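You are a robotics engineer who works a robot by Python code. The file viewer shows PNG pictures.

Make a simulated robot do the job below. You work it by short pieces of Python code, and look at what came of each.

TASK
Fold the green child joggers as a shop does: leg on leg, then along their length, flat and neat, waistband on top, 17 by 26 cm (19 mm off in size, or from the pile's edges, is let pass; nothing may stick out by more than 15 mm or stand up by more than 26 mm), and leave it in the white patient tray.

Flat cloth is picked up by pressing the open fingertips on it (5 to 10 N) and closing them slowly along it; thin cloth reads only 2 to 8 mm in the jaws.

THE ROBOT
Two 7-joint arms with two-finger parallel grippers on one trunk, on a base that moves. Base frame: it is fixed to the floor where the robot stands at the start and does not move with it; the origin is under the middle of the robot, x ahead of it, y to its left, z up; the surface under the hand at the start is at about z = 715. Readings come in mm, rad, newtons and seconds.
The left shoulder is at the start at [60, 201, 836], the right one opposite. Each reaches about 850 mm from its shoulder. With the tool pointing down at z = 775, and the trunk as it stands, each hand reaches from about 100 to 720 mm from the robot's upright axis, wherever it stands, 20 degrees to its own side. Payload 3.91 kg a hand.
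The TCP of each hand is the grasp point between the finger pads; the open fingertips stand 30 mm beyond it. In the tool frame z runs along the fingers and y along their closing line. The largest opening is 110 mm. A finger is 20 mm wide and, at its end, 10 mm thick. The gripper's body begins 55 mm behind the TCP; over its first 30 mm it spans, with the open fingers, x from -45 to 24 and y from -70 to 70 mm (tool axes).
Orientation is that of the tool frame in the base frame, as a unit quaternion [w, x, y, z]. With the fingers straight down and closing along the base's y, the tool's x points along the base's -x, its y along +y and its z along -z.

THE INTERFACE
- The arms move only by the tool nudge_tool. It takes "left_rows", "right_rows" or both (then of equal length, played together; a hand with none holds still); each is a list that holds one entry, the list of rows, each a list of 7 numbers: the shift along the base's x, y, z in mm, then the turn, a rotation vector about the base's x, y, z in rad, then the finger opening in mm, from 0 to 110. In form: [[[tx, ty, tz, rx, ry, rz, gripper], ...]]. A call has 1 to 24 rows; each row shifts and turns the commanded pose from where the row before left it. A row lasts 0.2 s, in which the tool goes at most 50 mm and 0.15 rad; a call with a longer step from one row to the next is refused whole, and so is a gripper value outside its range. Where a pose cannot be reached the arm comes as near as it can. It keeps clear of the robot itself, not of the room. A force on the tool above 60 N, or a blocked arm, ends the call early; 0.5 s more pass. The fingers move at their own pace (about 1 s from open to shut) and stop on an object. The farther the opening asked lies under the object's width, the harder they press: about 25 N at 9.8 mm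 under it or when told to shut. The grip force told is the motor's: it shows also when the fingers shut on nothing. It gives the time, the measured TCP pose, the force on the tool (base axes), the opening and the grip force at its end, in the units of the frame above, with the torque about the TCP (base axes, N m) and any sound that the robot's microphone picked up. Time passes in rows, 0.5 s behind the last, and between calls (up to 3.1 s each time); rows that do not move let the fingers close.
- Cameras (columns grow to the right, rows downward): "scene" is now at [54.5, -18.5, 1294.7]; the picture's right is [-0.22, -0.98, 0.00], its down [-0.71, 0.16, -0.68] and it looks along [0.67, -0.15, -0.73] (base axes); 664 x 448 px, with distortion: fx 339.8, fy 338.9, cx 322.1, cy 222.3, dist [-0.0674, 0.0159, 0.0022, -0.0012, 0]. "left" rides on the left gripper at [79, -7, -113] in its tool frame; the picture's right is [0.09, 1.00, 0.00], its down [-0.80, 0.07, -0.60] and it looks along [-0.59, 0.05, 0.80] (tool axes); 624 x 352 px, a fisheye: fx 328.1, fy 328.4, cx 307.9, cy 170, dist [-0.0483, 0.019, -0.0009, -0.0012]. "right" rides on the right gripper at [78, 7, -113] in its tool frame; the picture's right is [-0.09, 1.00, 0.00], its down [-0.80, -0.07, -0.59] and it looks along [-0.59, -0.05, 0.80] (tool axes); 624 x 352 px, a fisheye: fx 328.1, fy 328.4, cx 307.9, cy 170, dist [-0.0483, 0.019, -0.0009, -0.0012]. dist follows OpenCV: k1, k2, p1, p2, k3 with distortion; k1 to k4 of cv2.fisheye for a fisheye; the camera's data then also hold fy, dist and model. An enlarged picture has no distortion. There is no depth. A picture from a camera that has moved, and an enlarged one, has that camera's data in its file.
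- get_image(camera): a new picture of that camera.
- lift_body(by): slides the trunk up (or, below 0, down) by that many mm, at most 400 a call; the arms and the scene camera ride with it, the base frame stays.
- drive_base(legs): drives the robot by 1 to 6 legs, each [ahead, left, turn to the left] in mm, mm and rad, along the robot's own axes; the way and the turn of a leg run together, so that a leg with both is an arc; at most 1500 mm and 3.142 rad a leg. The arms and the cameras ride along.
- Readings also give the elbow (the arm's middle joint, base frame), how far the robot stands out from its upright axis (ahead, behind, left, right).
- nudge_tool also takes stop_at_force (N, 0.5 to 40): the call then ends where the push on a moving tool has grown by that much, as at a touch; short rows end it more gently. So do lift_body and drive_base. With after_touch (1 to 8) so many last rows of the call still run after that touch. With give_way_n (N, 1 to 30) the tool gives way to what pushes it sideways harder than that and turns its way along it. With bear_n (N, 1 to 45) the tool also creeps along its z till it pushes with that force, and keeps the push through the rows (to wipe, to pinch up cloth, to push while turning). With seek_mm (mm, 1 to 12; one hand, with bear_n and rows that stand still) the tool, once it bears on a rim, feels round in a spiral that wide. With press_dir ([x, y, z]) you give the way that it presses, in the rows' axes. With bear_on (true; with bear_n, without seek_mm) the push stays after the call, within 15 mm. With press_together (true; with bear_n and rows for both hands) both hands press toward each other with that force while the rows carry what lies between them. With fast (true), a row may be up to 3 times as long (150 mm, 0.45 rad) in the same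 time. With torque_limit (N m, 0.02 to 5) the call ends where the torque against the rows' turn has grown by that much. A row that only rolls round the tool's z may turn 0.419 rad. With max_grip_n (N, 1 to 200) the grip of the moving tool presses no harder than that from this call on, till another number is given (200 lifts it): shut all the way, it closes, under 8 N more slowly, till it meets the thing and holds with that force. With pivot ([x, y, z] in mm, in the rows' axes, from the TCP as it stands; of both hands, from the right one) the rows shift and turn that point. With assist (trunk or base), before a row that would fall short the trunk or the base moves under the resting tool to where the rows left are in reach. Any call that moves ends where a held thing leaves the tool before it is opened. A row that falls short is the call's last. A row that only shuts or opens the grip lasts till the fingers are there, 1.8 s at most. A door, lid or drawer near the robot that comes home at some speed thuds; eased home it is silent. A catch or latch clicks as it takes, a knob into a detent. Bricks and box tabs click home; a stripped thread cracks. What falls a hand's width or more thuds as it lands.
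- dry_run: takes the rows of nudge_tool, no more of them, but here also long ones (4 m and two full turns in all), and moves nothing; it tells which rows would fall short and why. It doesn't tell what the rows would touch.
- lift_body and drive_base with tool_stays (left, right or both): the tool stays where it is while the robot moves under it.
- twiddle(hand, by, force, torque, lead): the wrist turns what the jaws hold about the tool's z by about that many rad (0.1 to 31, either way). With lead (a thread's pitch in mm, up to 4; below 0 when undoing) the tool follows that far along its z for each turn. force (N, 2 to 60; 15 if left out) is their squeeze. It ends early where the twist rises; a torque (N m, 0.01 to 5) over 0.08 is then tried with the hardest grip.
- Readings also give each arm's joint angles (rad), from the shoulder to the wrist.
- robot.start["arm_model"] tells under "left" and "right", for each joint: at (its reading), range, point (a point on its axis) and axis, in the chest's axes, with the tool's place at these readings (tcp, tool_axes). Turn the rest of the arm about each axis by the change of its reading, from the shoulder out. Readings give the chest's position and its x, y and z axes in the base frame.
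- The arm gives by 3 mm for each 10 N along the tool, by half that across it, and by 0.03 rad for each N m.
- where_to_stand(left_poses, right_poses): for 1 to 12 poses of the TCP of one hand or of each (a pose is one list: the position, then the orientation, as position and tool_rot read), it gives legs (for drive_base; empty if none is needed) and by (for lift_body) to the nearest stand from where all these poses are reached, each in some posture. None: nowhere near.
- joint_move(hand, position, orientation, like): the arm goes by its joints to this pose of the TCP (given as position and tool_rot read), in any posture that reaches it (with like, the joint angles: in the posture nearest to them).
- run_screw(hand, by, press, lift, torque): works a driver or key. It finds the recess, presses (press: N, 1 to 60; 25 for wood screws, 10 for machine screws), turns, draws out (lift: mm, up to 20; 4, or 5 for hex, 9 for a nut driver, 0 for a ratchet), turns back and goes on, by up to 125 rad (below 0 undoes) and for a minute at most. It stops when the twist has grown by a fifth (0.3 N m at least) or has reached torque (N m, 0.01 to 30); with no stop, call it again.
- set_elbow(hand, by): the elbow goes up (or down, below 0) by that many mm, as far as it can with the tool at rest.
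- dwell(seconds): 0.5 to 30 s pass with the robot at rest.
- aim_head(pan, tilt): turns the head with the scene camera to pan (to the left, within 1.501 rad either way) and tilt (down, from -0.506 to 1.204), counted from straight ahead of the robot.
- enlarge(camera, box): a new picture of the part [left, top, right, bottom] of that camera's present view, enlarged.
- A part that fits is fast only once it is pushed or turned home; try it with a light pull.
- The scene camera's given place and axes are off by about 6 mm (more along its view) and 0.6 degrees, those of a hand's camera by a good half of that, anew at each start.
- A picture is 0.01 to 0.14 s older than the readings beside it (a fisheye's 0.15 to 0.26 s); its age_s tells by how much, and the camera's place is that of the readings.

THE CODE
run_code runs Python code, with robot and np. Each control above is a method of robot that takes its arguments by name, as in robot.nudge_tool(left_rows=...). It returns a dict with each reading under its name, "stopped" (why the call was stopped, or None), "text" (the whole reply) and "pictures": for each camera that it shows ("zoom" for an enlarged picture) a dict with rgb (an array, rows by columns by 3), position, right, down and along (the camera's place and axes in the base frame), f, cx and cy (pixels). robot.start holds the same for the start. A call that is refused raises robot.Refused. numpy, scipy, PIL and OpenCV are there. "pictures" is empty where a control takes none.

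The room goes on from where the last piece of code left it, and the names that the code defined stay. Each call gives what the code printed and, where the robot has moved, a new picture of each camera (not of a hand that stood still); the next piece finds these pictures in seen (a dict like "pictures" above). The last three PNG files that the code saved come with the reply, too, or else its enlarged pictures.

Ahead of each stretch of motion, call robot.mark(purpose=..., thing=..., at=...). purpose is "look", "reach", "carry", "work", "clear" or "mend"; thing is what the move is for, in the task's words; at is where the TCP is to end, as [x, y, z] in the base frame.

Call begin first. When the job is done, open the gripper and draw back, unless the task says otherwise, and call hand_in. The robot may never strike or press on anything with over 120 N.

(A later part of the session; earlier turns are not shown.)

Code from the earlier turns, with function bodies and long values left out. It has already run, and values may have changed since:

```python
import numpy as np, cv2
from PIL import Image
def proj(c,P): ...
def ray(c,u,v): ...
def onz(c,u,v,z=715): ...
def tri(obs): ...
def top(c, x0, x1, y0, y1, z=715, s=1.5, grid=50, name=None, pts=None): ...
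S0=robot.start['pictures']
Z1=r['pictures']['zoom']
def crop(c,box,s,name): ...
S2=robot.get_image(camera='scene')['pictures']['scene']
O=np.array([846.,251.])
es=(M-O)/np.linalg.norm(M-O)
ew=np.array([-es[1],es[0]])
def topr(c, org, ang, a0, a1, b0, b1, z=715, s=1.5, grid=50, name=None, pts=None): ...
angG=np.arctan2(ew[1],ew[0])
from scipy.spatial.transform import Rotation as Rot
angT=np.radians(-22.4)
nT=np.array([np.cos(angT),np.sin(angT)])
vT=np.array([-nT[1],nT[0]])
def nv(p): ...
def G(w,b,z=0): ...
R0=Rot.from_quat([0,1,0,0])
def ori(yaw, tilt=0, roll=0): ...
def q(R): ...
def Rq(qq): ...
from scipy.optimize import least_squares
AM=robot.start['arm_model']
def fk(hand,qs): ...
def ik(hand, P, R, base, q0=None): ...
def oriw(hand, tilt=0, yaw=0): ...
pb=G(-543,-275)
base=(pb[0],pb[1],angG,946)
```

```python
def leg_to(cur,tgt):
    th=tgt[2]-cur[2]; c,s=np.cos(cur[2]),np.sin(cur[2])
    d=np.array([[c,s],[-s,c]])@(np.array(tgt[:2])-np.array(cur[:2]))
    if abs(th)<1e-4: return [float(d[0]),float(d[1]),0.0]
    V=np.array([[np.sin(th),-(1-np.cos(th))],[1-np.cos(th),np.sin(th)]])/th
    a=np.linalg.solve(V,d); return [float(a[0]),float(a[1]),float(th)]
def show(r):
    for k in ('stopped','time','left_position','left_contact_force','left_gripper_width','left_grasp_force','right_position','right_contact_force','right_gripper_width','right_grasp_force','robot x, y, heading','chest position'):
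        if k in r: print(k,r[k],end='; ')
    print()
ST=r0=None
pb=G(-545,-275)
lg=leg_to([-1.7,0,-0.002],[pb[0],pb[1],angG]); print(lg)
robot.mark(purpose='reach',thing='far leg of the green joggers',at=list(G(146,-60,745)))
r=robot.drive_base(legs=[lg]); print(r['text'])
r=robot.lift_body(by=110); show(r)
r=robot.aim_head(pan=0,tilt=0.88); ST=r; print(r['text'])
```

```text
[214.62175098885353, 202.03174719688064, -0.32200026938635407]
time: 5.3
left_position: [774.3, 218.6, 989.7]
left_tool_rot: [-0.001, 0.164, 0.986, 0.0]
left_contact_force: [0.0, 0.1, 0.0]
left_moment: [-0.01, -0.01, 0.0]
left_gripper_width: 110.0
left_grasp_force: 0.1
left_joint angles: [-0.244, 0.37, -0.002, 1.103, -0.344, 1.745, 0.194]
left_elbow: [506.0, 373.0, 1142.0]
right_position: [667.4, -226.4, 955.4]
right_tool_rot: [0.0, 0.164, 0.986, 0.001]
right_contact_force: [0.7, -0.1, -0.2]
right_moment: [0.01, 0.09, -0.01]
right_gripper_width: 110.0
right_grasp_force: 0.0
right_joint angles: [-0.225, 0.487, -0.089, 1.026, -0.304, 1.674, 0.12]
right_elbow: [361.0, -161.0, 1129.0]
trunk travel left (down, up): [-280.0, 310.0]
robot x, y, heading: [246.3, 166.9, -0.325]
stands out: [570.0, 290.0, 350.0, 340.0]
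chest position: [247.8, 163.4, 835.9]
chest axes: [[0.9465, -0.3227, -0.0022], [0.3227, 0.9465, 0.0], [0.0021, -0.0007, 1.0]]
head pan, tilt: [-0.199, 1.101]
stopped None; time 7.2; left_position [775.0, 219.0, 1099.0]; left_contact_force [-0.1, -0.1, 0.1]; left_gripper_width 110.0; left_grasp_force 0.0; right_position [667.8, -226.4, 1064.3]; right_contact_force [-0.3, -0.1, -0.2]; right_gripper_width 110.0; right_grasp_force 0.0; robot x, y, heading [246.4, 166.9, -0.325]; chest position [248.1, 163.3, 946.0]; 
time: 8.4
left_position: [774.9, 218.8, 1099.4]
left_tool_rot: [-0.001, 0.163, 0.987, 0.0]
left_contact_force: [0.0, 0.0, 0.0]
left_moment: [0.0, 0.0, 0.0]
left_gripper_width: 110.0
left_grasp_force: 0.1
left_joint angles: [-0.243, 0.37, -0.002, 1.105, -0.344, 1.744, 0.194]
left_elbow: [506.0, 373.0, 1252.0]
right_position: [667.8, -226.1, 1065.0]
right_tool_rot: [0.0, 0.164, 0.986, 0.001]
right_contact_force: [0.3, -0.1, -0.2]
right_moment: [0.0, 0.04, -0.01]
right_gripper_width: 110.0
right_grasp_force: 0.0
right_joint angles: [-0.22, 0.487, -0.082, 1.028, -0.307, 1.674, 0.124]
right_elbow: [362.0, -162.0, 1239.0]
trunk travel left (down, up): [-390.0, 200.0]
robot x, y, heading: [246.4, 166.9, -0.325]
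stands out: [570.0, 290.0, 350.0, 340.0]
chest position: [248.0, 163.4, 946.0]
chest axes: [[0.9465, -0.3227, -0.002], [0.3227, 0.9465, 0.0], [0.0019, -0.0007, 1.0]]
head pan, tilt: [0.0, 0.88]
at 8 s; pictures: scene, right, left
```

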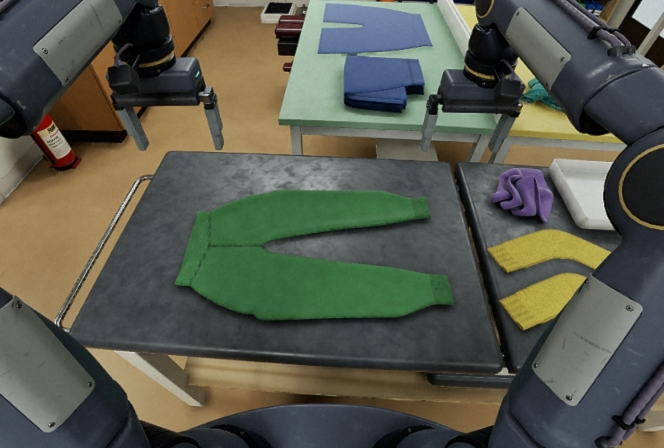

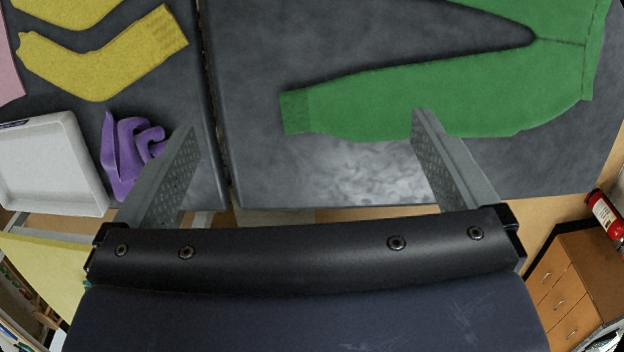

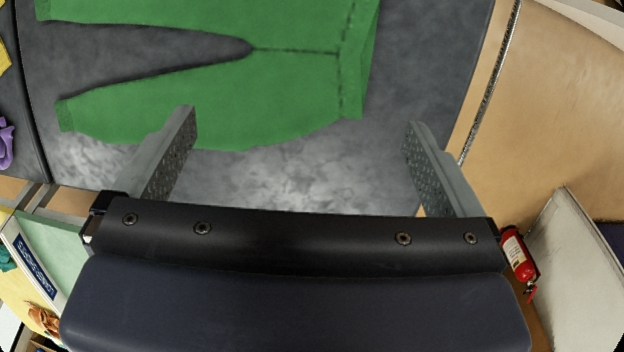

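```python
S3=dict(seen)
Z3=robot.enlarge(camera='scene',box=[160,150,480,360])['pictures']['zoom']
topr(Z3,O,angG,-230,230,-620,100,z=719,s=1.6,name='g1.png');
topr(S3['left'],O,angG,-130,230,-620,100,z=719,s=1.6,name='g2.png');
topr(S3['right'],O,angG,-130,230,-620,100,z=719,s=1.6,name='g3.png');
```

```text
at 8 s; pictures: g1.png, g2.png, g3.png
```

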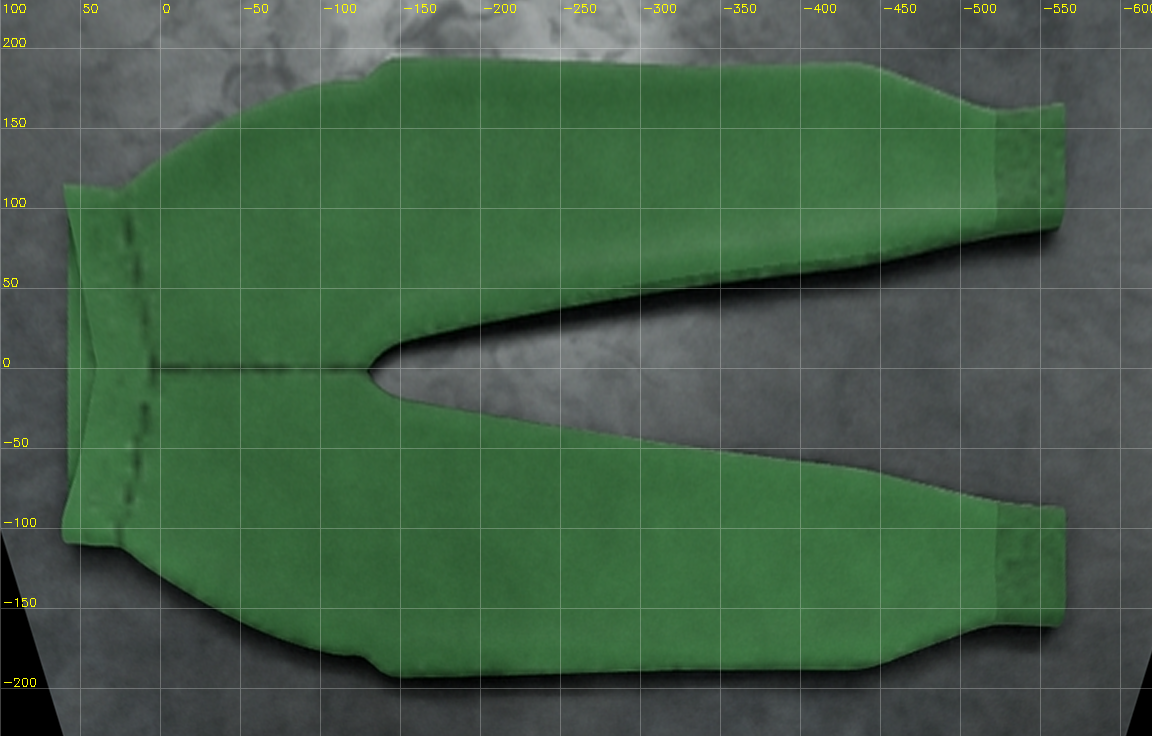

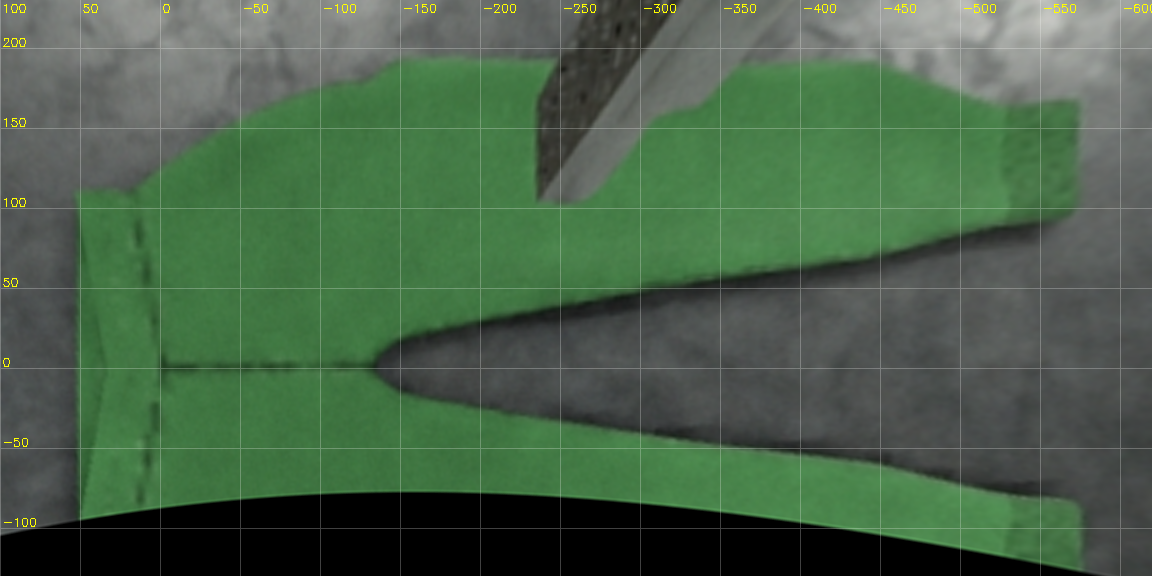

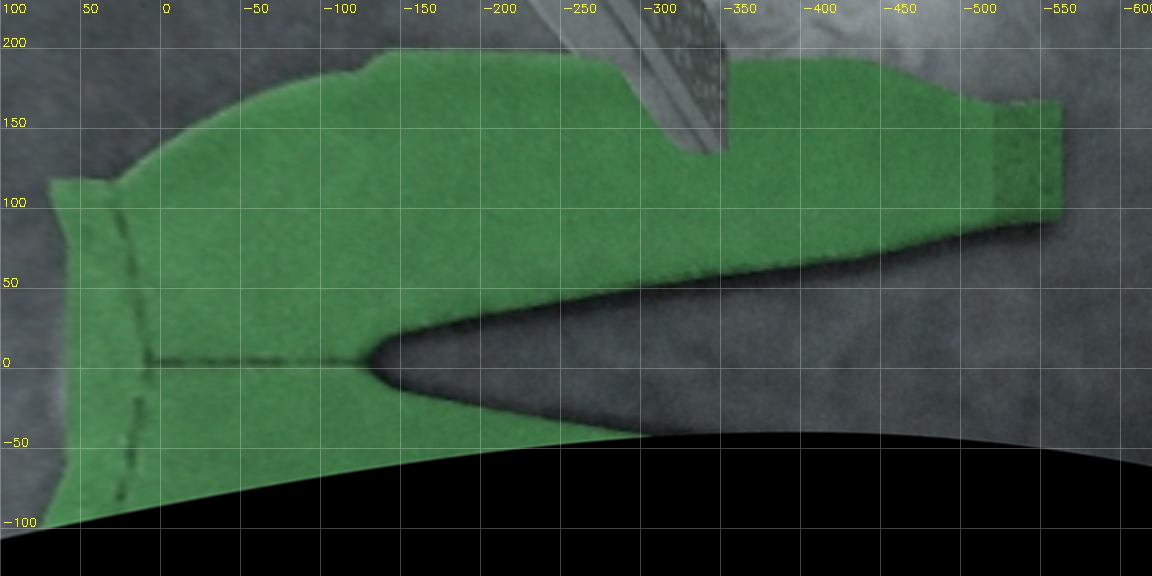

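```python
ZT1=robot.enlarge(camera='right',box=[0,90,140,230])['pictures']['zoom']
ZT2=robot.enlarge(camera='scene',box=[520,140,640,240])['pictures']['zoom']
ZW=robot.enlarge(camera='scene',box=[165,200,305,330])['pictures']['zoom']
```

```text
at 8 s; pictures: 063_zoom.png, 064_zoom.png, 065_zoom.png
```

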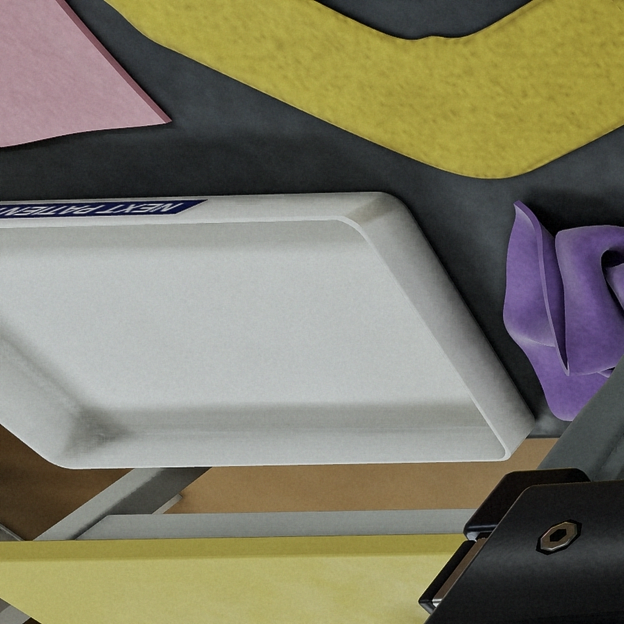

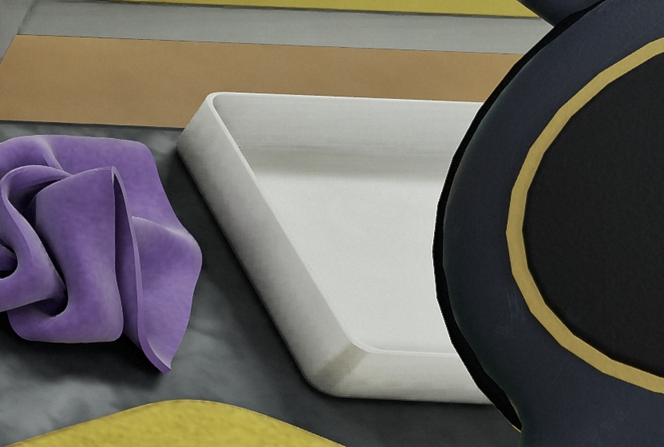

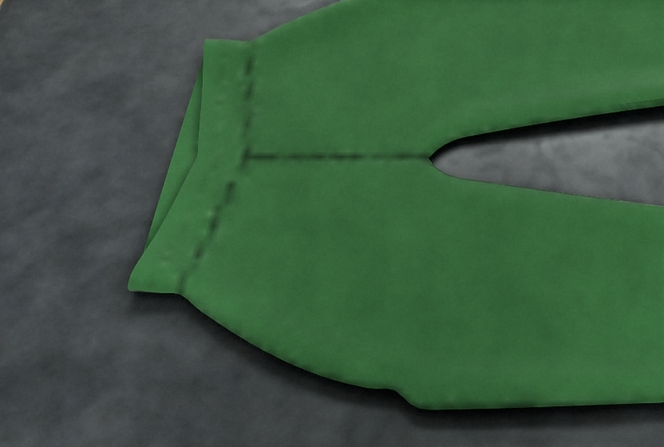

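```python
for nm,obs in [('far-left rim',[(ZT1,507,458),(ZT2,212,95),(S0['right'],55,244)]),('near-left rim',[(ZT1,356,221),(ZT2,358,348)]),('far-right rim',[(ZT1,60,465),(Z1,296,97)])]:
    p,res=tri(obs); print(nm,p,nv(p),np.round(res,1))
for z_ in (765,770):
    print('near-right rim',nv(onz(Z1,474,207,z_)))
print('bottom corners',nv(onz(Z1,468,261,714)),nv(onz(ZT2,322,393,714)),nv(onz(ZT1,392,195,714)),nv(onz(ZT2,177,149,714)))
topr(S3['right'],[0,0],angT,700,1100,-950,-300,z=768,s=1.5,name='g1.png');
topr(Z1,[0,0],angT,700,1100,-950,-300,z=768,s=1.5,name='g2.png');
```

```text
far-left rim [ 810.14 -771.89  759.32] [1043.16 -404.92] [2.6 4.9 2.5]
near-left rim [ 600.8  -701.66  741.1 ] [ 822.85 -419.77] [0.7 0.7]
far-right rim [  655.99 -1161.51   751.74] [1049.11 -823.89] [2.4 2.4]
near-right rim [ 798.64 -800.4 ]
near-right rim [ 791.71 -793.52]
bottom corners [ 806.23 -809.98] [ 808.37 -407.66] [ 815.39 -410.34] [1031.37 -402.15]
at 8 s; pictures: g1.png, g2.png
```

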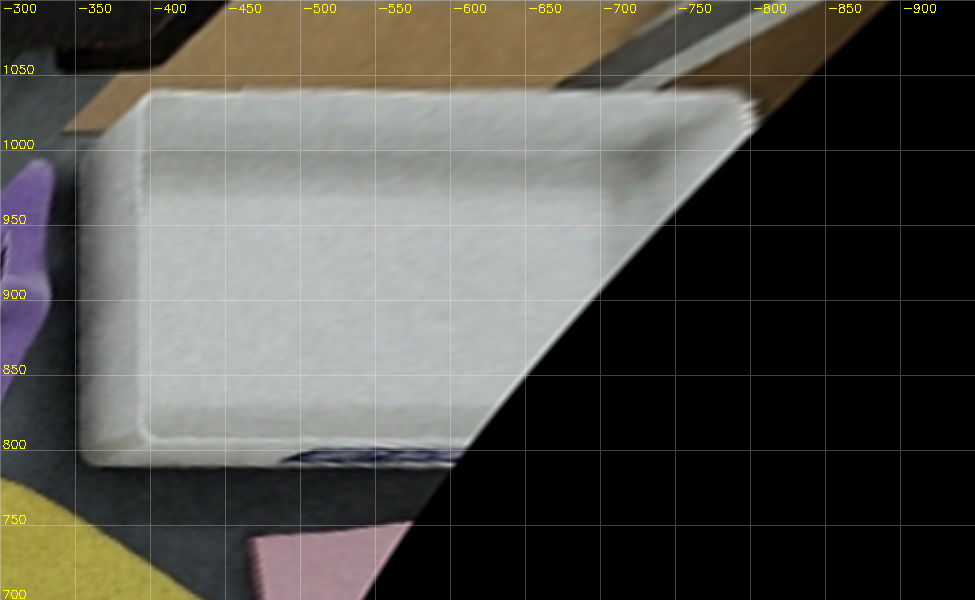

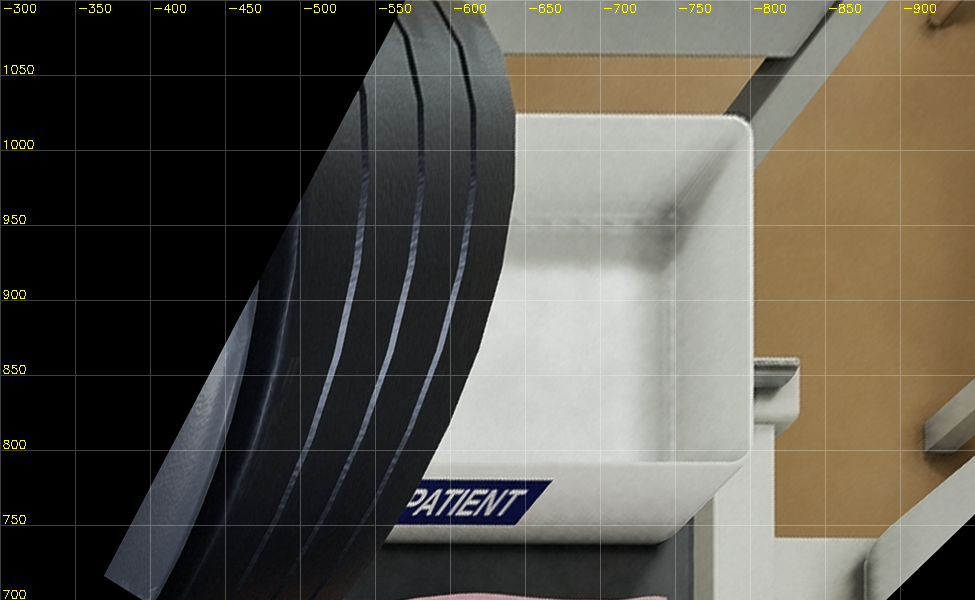

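```python
from scipy.interpolate import PchipInterpolator, CubicSpline
def pose(hand,r=None):
    r=r or ST
    return np.array(r[hand+'_position'],float),Rq(r[hand+'_tool_rot']),float(r[hand+'_gripper_width'])
def toG(p):
    d=np.array(p[:2])-O; return np.array([d@ew,-d@es]+list(p[2:]))
GR={'left':110.,'right':110.}
def ease(t,a=0.25):
    # trapezoid speed profile
    t=np.asarray(t,float); v=1/(1-a)
    return np.where(t<a,v*t*t/(2*a),np.where(t>1-a,1-v*(1-t)**2/(2*a),v*(t-a/2)))
def rows(hand,wps,n,ts=None,a=0.25,start=None):
    # wps: list of (P,R,grip); smooth path from the present pose
    p0,Rr,_=pose(hand) if start is None else start
    Ps=[p0]+[np.array(w[0],float) for w in wps]; Rs=[Rr]+[w[1] for w in wps]
    gs=[GR[hand] if start is None else start[2]]+[w[2] for w in wps]
    rv=np.array([(R*Rr.inv()).as_rotvec() for R in Rs])
    if ts is None:
        d=[max(np.linalg.norm(Ps[i+1]-Ps[i])/50,(Rs[i+1]*Rs[i].inv()).magnitude()/0.15,1e-3) for i in range(len(wps))]
        ts=np.cumsum(d)/np.sum(d)
    T=np.r_[0,ts]
    u=ease(np.arange(n+1)/n,a) if a>0 else np.arange(n+1)/n
    P=PchipInterpolator(T,np.array(Ps))(u); V=PchipInterpolator(T,rv)(u); g=np.interp(u,T,gs)
    out=[]
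    for i in range(n):
        dR=(Rot.from_rotvec(V[i+1])*Rot.from_rotvec(V[i]).inv()).as_rotvec()
        out.append([float(x) for x in np.r_[P[i+1]-P[i],dR,g[i+1]]])
    return out
def chk(rs): 
    a=np.array(rs); return round(np.linalg.norm(a[:,:3],axis=1).max(),1),round(np.linalg.norm(a[:,3:6],axis=1).max(),3)
def go(L=None,Rr=None,dry=False,**kw):
    global ST
    a={}
    if L is not None: a['left_rows']=[L]
    if Rr is not None: a['right_rows']=[Rr]
    if dry:
        print([chk(x) for x in (L,Rr) if x is not None]); r=robot.dry_run(**a); print(r['text']); return r
    r=robot.nudge_tool(**a,**kw); ST=r
    if L is not None: GR['left']=L[-1][6]
    if Rr is not None: GR['right']=Rr[-1][6]
    st(); return r
def st():
    r=ST
    print('t',r['time'],'stopped',r['stopped'],'chest z',r['chest position'][2])
    for h in('left','right'):
        print(' ',h,'wbz',toG(r[h+'_position']),'F',r[h+'_contact_force'],'M',r[h+'_moment'],'open',r[h+'_gripper_width'],'grip',r[h+'_grasp_force'])
PL=(139,-65); PR=(146,-490)
L=rows('left',[(G(*PL,782),oriw('left'),44)],15,a=0.2)
Rr=rows('right',[(G(*PR,782),oriw('right'),44)],15,a=0.2)
go(L,Rr,dry=True)
L2=rows('left',[(G(*PL,742),oriw('left'),44)],15,a=0.2)
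R2=rows('right',[(G(*PR,742),oriw('right'),44)],15,a=0.2)
go(L2,R2,dry=True);
```

```text
[(np.float64(31.1), np.float64(0.131)), (np.float64(27.3), np.float64(0.131))]
every row is in reach
[(np.float64(34.0), np.float64(0.131)), (np.float64(30.2), np.float64(0.131))]
every row is in reach
at 8 s; pictures: scene
```

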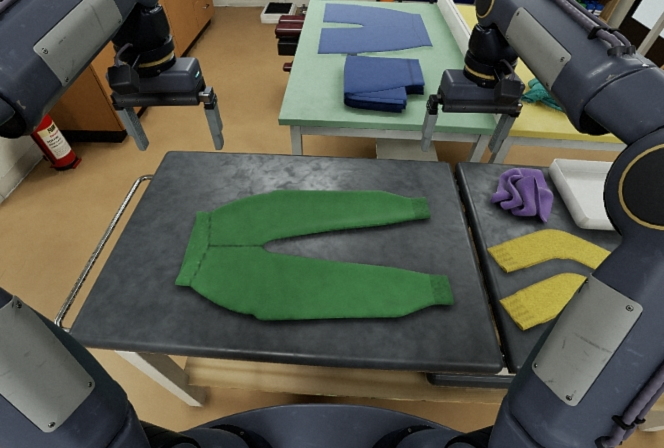

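```python
robot.mark(purpose='reach',thing='far leg of the green joggers',at=list(G(*PL,745)))
r=go(L,Rr)
print(r['left_joint angles'],r['right_joint angles'])
```

```text
t 12.5 stopped None chest z 946.0
  left wbz [138.4  -65.02 782.1 ] F [0.1, 0.1, 0.2] M [-0.01, 0.01, 0.0] open 44.3 grip 0.1
  right wbz [ 145.24 -490.27  783.3 ] F [0.3, 0.1, -0.2] M [-0.02, 0.04, -0.01] open 44.6 grip 0.0
[0.051, 1.196, 0.194, 0.646, -0.546, 1.347, -1.412] [0.033, 1.236, 0.15, 0.55, -0.499, 1.386, -1.456]
at 13 s; pictures: scene, right, left
```

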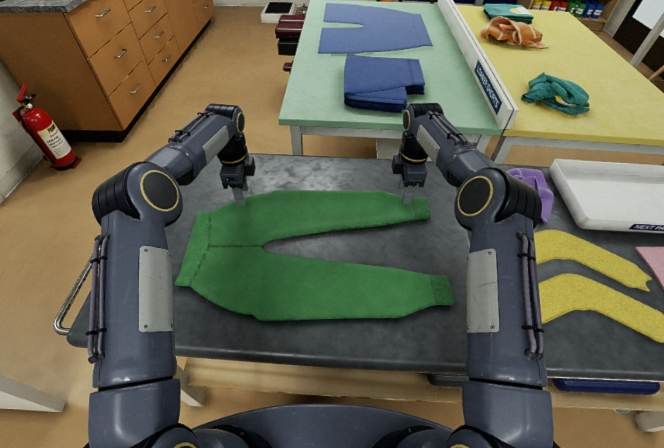

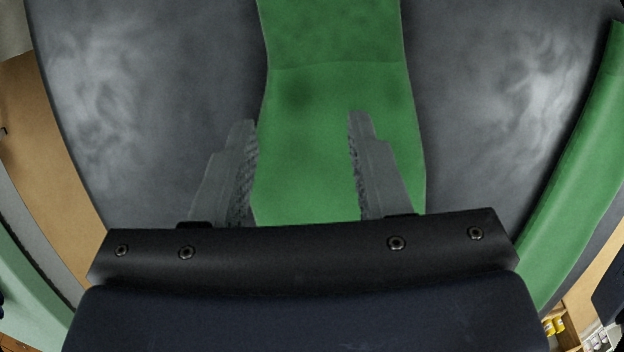

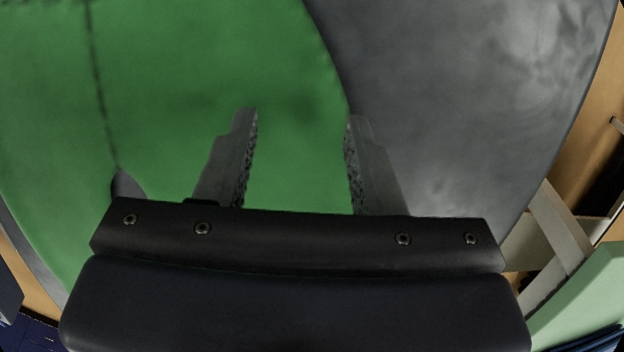

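```python
S4=dict(seen)
def tipsG(hand,z=None,op=None,r=None):
    p,R,g=pose(hand,r); g=g if op is None else op
    out=[]
    for sy in(-1,1):
        for dy in(0,10):
            for sx in(-10,10):
                out.append(toG(p+R.apply([sx,sy*(g/2+dy),30])))
    return out
topr(S4['left'],O,angG,60,220,-150,20,z=718,s=4,grid=20,name='g1.png',pts=tipsG('left'));
topr(S4['right'],O,angG,60,220,-570,-400,z=718,s=4,grid=20,name='g2.png',pts=tipsG('right'));
```

```text
at 13 s; pictures: g1.png, g2.png
```

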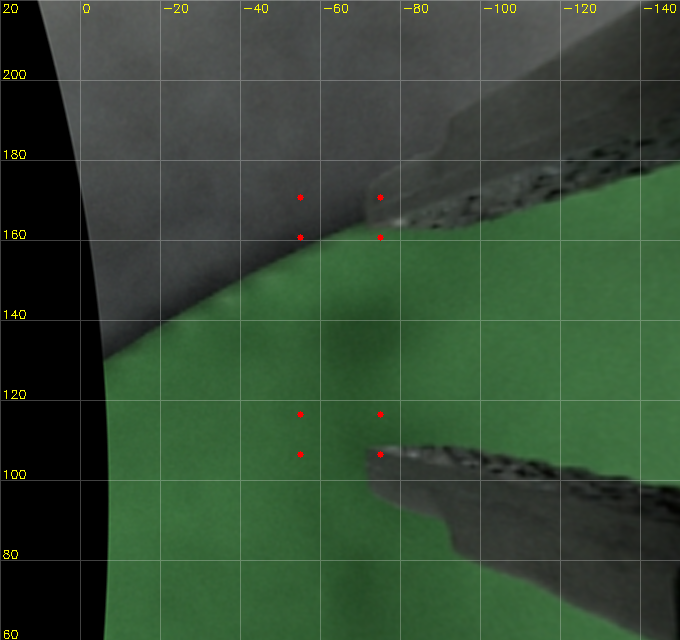

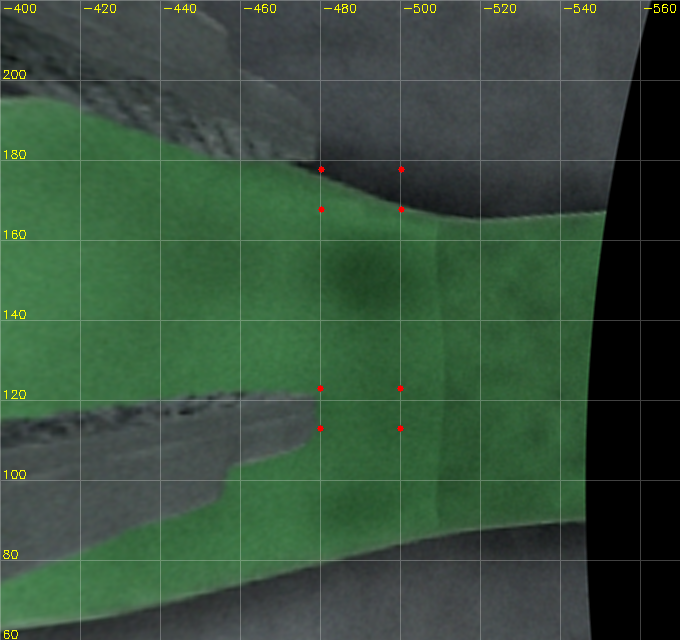

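```python
def tipview(hand,name,box=[210,80,410,200]):
    Z=robot.enlarge(camera=hand,box=box)['pictures']['zoom']
    p,R,g=pose(hand); im=Z['rgb'].copy()
    for sy in(-1,1):
        for dy in(0,10):
            for sx in(-10,10):
                u,v=proj(Z,p+R.apply([sx,sy*(g/2+dy),30])); cv2.circle(im,(int(u),int(v)),2,(255,0,0),-1)
    Image.fromarray(im).save(name); return Z
ZL=tipview('left','a.png'); ZRr=tipview('right','b.png')
```

```text
at 13 s; pictures: a.png, b.png
```

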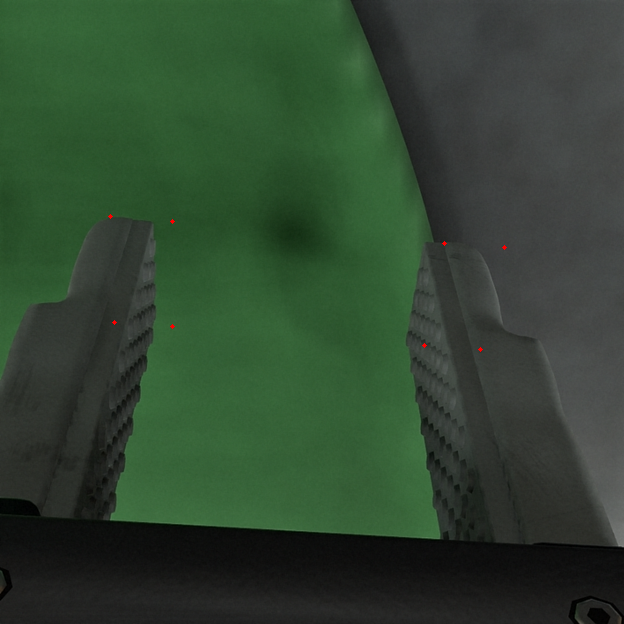

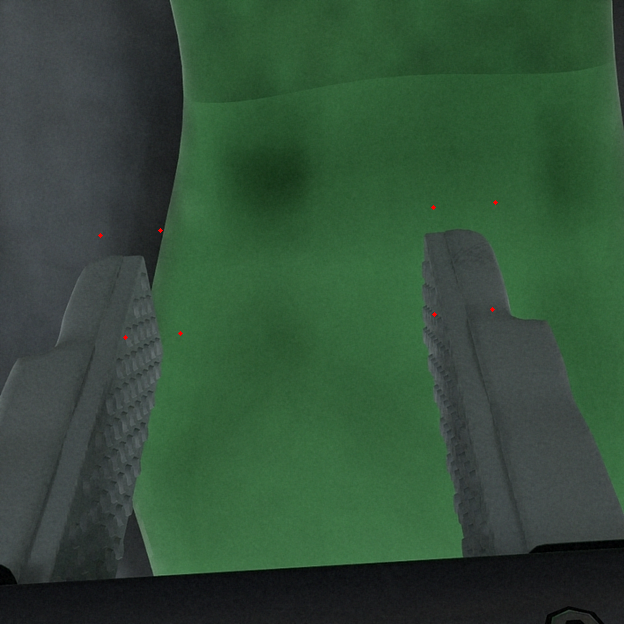

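```python
def cal(c,hand):
    c=dict(c)
    if hand=='left': c['position']=c['position']+3.0*c['right']
    if hand=='right': c['position']=c['position']+2.2*c['right']-4.3*c['down']
    return c
PL=(137,-65); PR=(143.5,-490)
L=rows('left',[(G(*PL,752),oriw('left'),44)],4)
Rr=rows('right',[(G(*PR,752),oriw('right'),44)],4)
r=go(L,Rr)
still=lambda g,n:[[0,0,0,0,0,0,float(g)] for _ in range(n)]
r=go(still(44,5),still(44,5),bear_n=7,bear_on=True)
print(r['text'][:600])
```

```text
t 14.8 stopped None chest z 946.0
  left wbz [136.12 -64.52 752.7 ] F [0.1, -0.1, 0.3] M [-0.01, 0.0, 0.01] open 44.3 grip 0.1
  right wbz [ 143.21 -489.58  752.5 ] F [0.1, -0.4, 0.4] M [0.03, 0.03, 0.0] open 43.7 grip 0.0
t 16.0 stopped None chest z 946.1
  left wbz [136.22 -64.49 749.8 ] F [1.2, -0.8, 7.1] M [0.04, 0.12, 0.01] open 43.9 grip 0.0
  right wbz [ 143.12 -489.61  750.2 ] F [0.3, 0.0, 7.6] M [0.01, 0.08, 0.01] open 43.7 grip 0.0
time: 16.0
left_position: [954.6, 146.5, 749.8]
left_tool_rot: [0.001, 0.812, 0.584, 0.0]
left_contact_force: [1.2, -0.8, 7.1]
left_mean force: [-0.01, -0.4, 4.31]
left_still pressing with: 7
left_moment: [0.04, 0.12, 0.01]
left_gripper_width: 43.9
left_grasp_force: 0.0
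left_joint angles: [0.07, 1.232, 0.187, 0.672, -0.55, 1.283, -1.405]
left_elbow: [688.0, 289.0, 1044.0]
right_position: [825.8, -258.7, 750.2]
right_tool_rot: [0.001, -0.586, 0.81, 0.001]
right_contact_force: [0.3, 0.0, 7.6]
right_mean force: [0.37, -0.28, 5.25]
right_still pressing with: 7
right_moment: [0.01, 0.08, 0.01]
righ
at 16 s; pictures: scene, right, left
```

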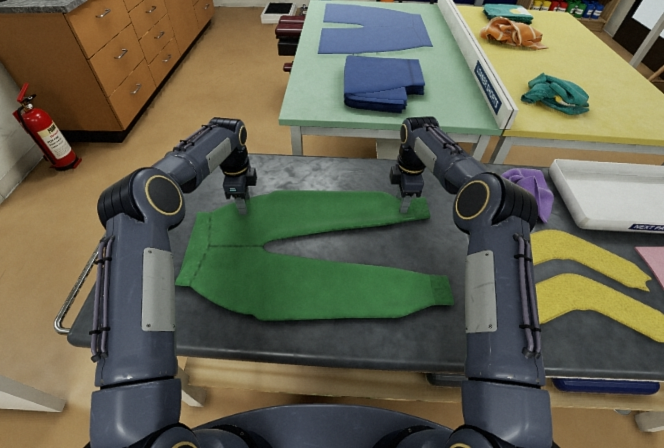

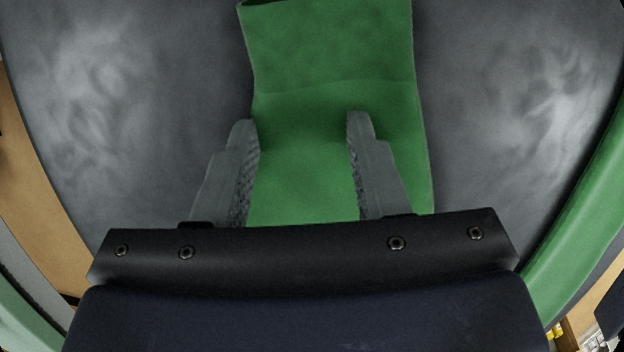

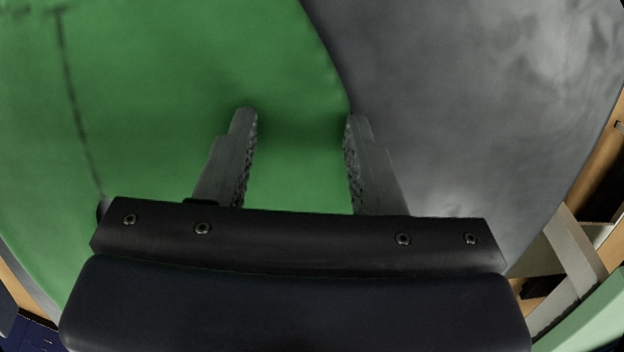

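```python
cl=[[0,0,0,0,0,0,float(g)] for g in np.linspace(44,0,11)[1:]]+still(0,2)
r=go(cl,cl,bear_n=7)
ZL=robot.enlarge(camera='left',box=[190,30,430,220])['pictures']['zoom']
ZRr=robot.enlarge(camera='right',box=[190,30,430,220])['pictures']['zoom']
```

```text
t 28.7 stopped None chest z 946.1
  left wbz [135.94 -65.22 749.9 ] F [-1.5, -0.2, 7.1] M [0.02, 0.09, -0.01] open 8.8 grip 10.1
  right wbz [ 143.21 -489.58  750.4 ] F [-0.2, 1.2, 7.0] M [0.13, 0.07, -0.01] open 8.6 grip 11.0
at 29 s; pictures: scene, right, left, 077_zoom.png, 078_zoom.png
```

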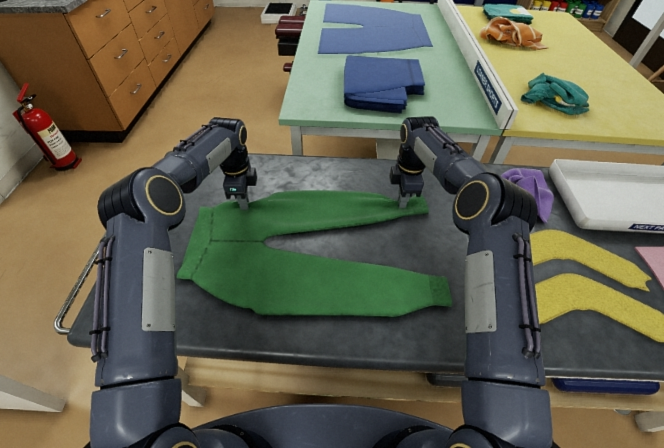

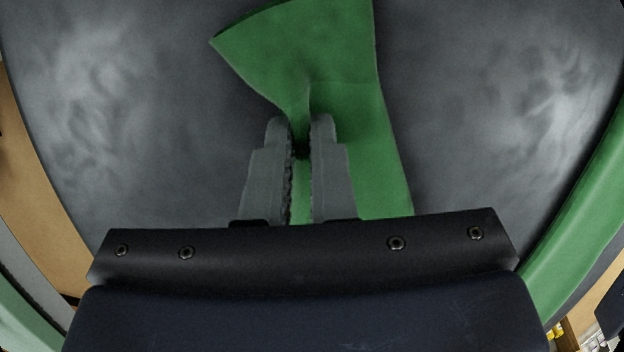

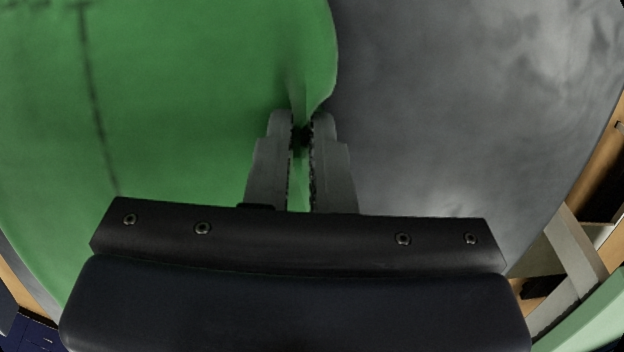

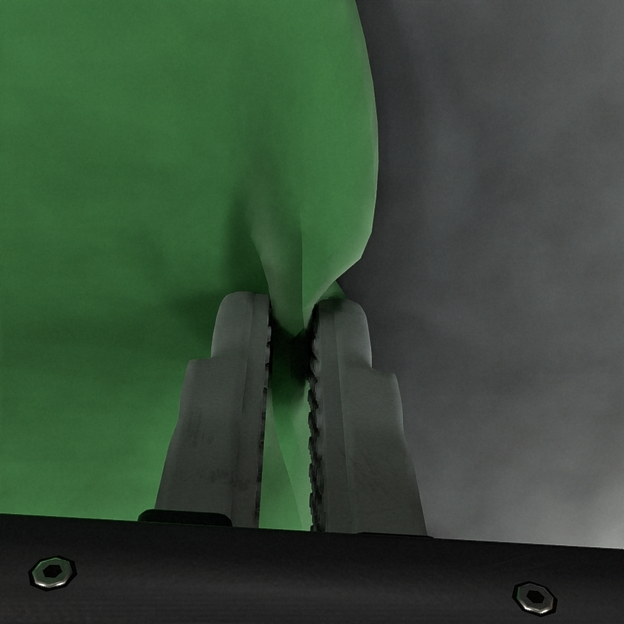

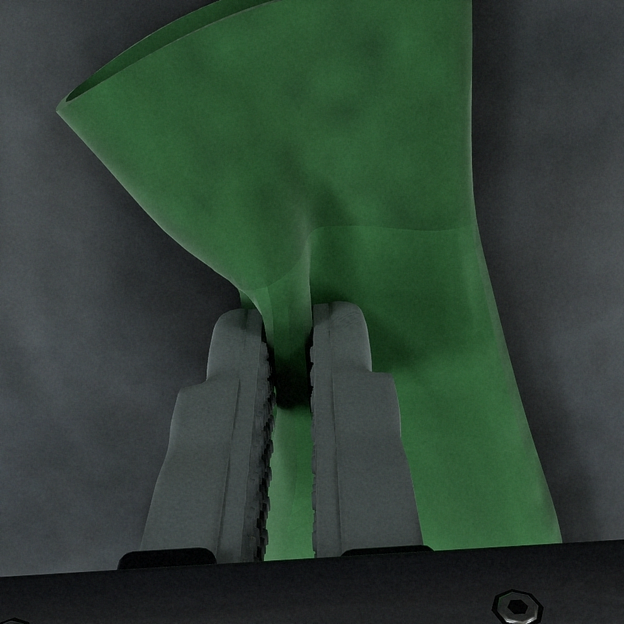

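```python
S5=dict(seen)
Z5=robot.enlarge(camera='scene',box=[160,150,480,360])['pictures']['zoom']
topr(Z5,O,angG,-230,230,-620,100,z=721,s=1.6,name='g1.png');
topr(Z3,O,angG,-230,230,-620,100,z=721,s=1.6,name='g2.png');
print(ST['left_grasp_force'],ST['left_gripper_width'])
```

```text
10.1 8.8
at 29 s; pictures: g1.png, g2.png
```

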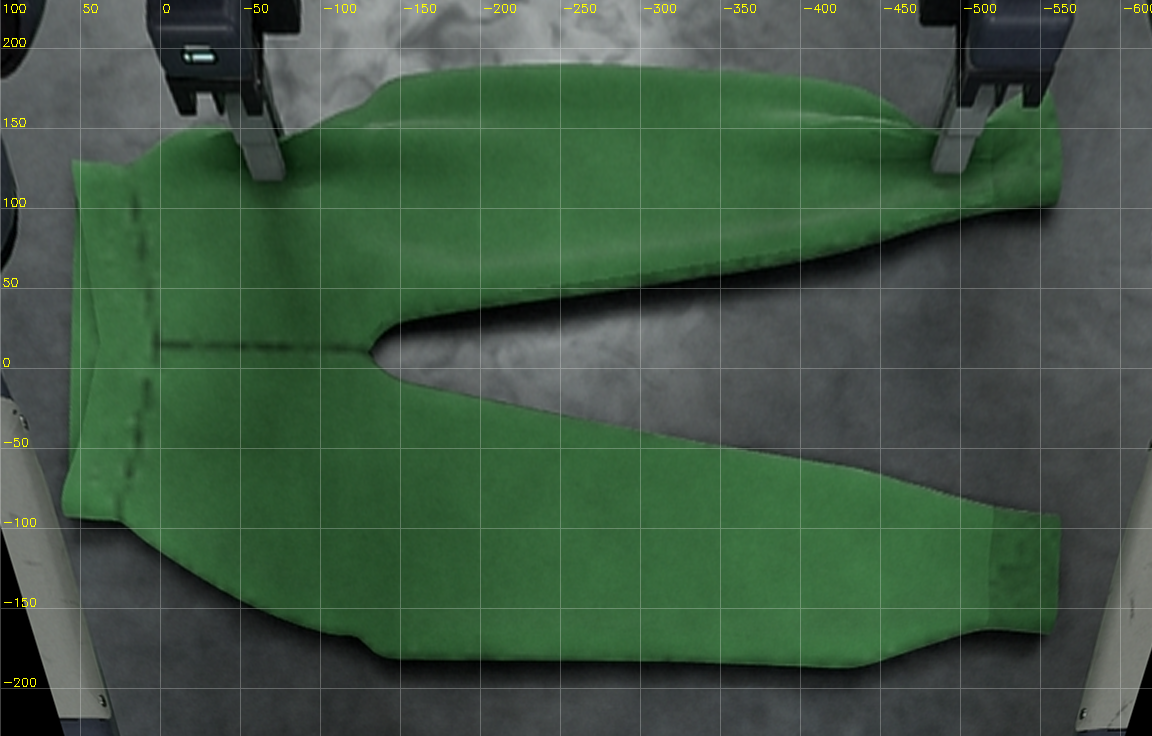

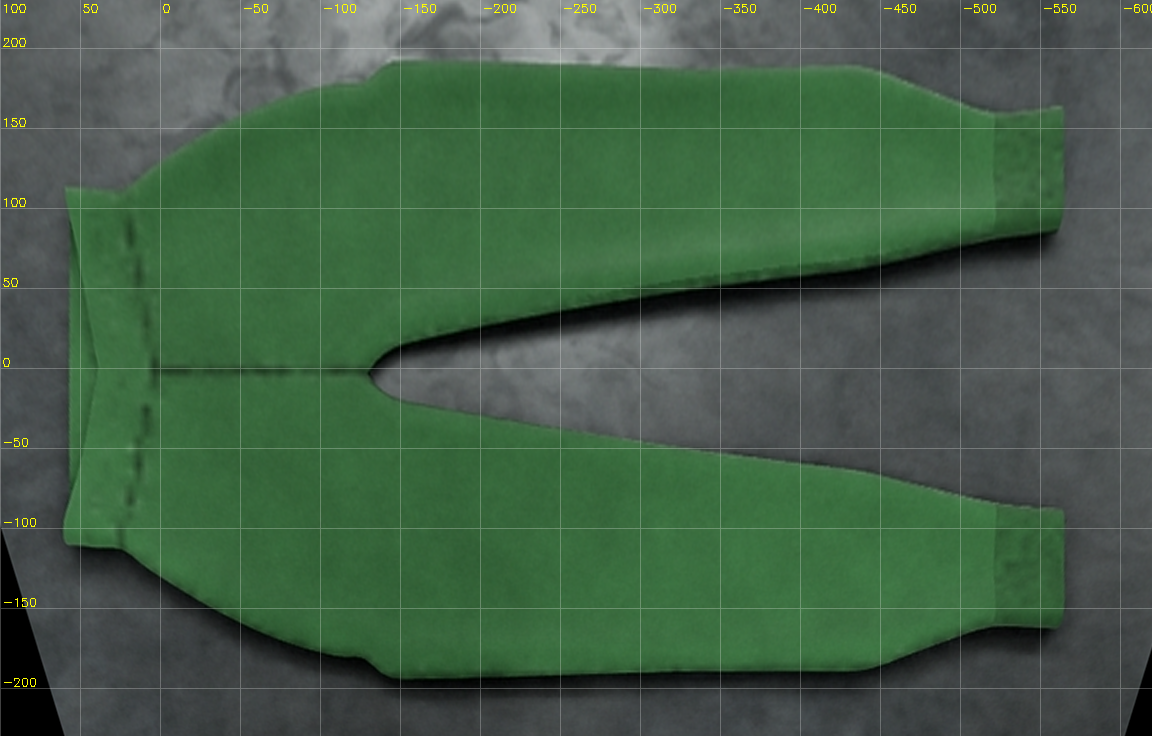

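```python
def tipwp(w,b,z,R,g):
    return (G(w,b,z)-R.apply([0,0,30]),R,g)
tl=[0.1,0.3,0.48,0.58]
wl=[(122,-64,765),(75,-63,808),(13,-61,822),(-45,-60,800)]
wr=[(128,-489,762),(72,-488,797),(0,-486,805),(-58,-485,783)]
ts=[0.22,0.5,0.76,1]
L=rows('left',[tipwp(*p,oriw('left',t),0) for p,t in zip(wl,tl)],16,ts=ts,a=0.2)
Rr=rows('right',[tipwp(*p,oriw('right',t),0) for p,t in zip(wr,tl)],16,ts=ts,a=0.2)
r=go(L,Rr,dry=True)
if 'every row' in r['text']:
    robot.mark(purpose='work',thing='fold the far leg onto the near leg',at=list(tipwp(-102,-59,738,oriw('left',.6),0)[0]))
    r=go(L,Rr)
    Z6=robot.enlarge(camera='scene',box=[150,150,500,380])['pictures']['zoom']
```

```text
[(np.float64(21.1), np.float64(0.059)), (np.float64(24.3), np.float64(0.06))]
every row is in reach
t 32.5 stopped None chest z 946.4
  left wbz [-61.94 -59.62 822.2 ] F [-0.5, -0.8, -0.5] M [0.01, -0.02, 0.01] open 8.1 grip 8.0
  right wbz [ -74.77 -485.04  804.7 ] F [0.5, 0.4, -0.3] M [0.05, 0.08, 0.01] open 8.1 grip 9.0
at 33 s; pictures: scene, right, left, 083_zoom.png
```

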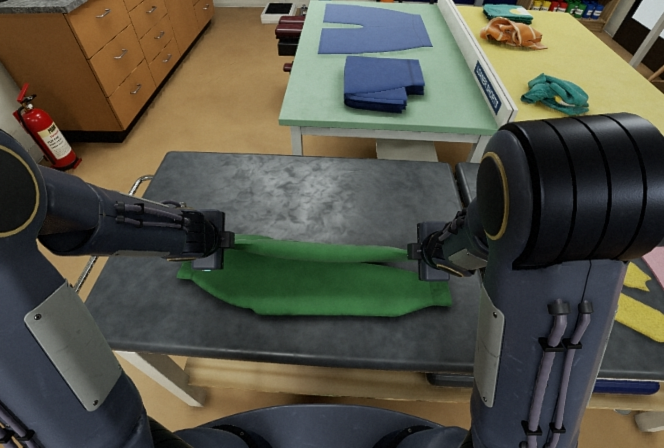

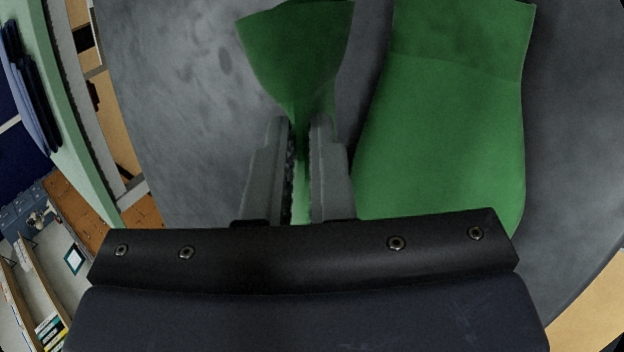

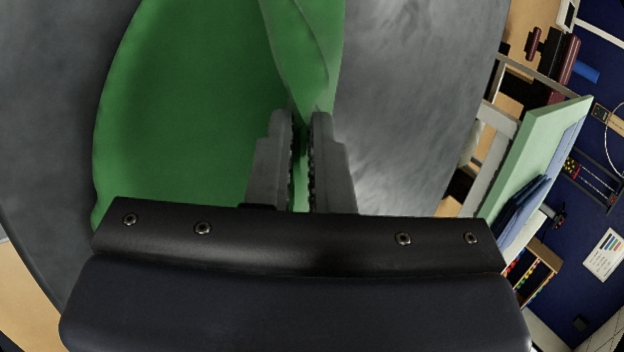

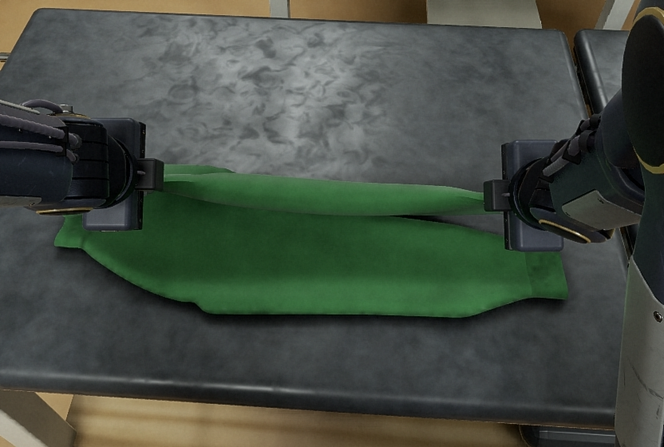

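```python
Z6b=robot.enlarge(camera='scene',box=[200,210,430,300])['pictures']['zoom']
ZL=robot.enlarge(camera='left',box=[190,0,430,220])['pictures']['zoom']
ZRr=robot.enlarge(camera='right',box=[190,0,430,220])['pictures']['zoom']
```

```text
at 33 s; pictures: 085_zoom.png, 086_zoom.png, 087_zoom.png
```

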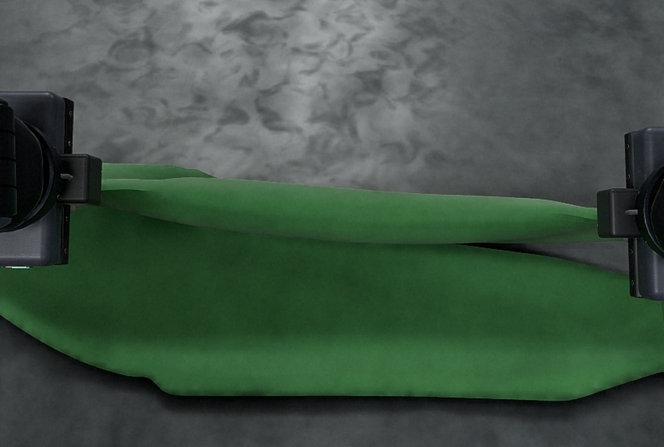

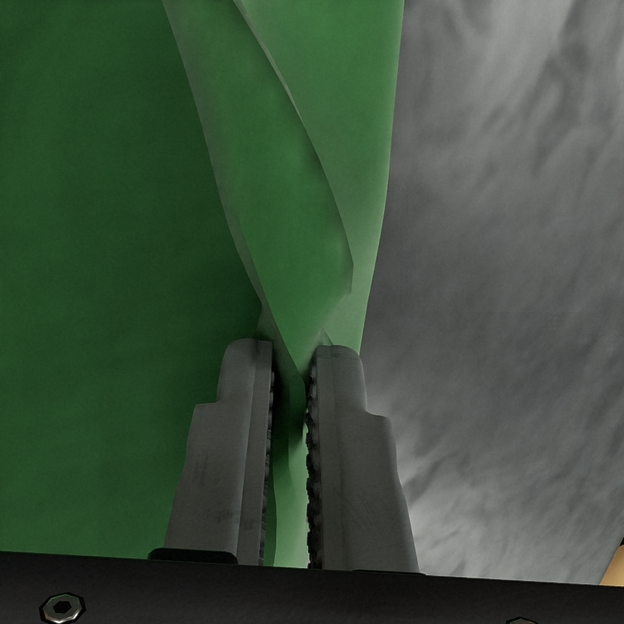

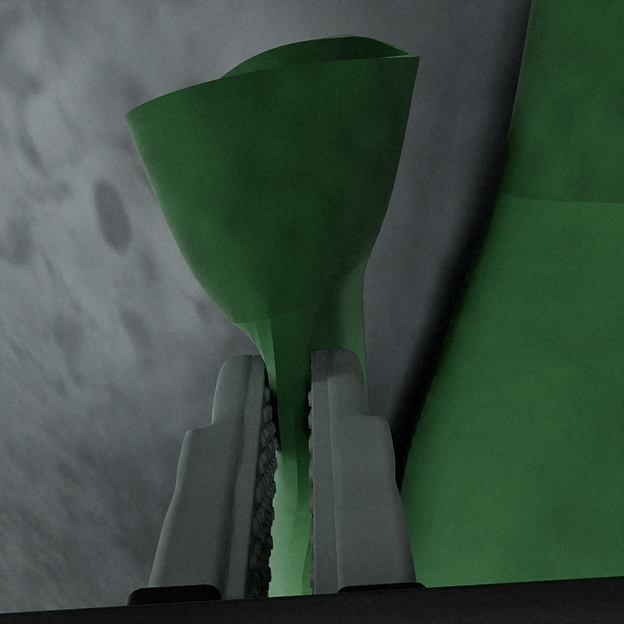

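```python
topr(Z6,O,angG,-230,130,-620,100,z=721,s=1.6,name='g1.png');
topr(cal(seen['left'],'left'),O,angG,-230,130,-320,100,z=723,s=1.6,name='g2.png');
topr(cal(seen['right'],'right'),O,angG,-230,130,-620,-200,z=723,s=1.6,name='g3.png');
```

```text
at 33 s; pictures: g1.png, g2.png, g3.png
```

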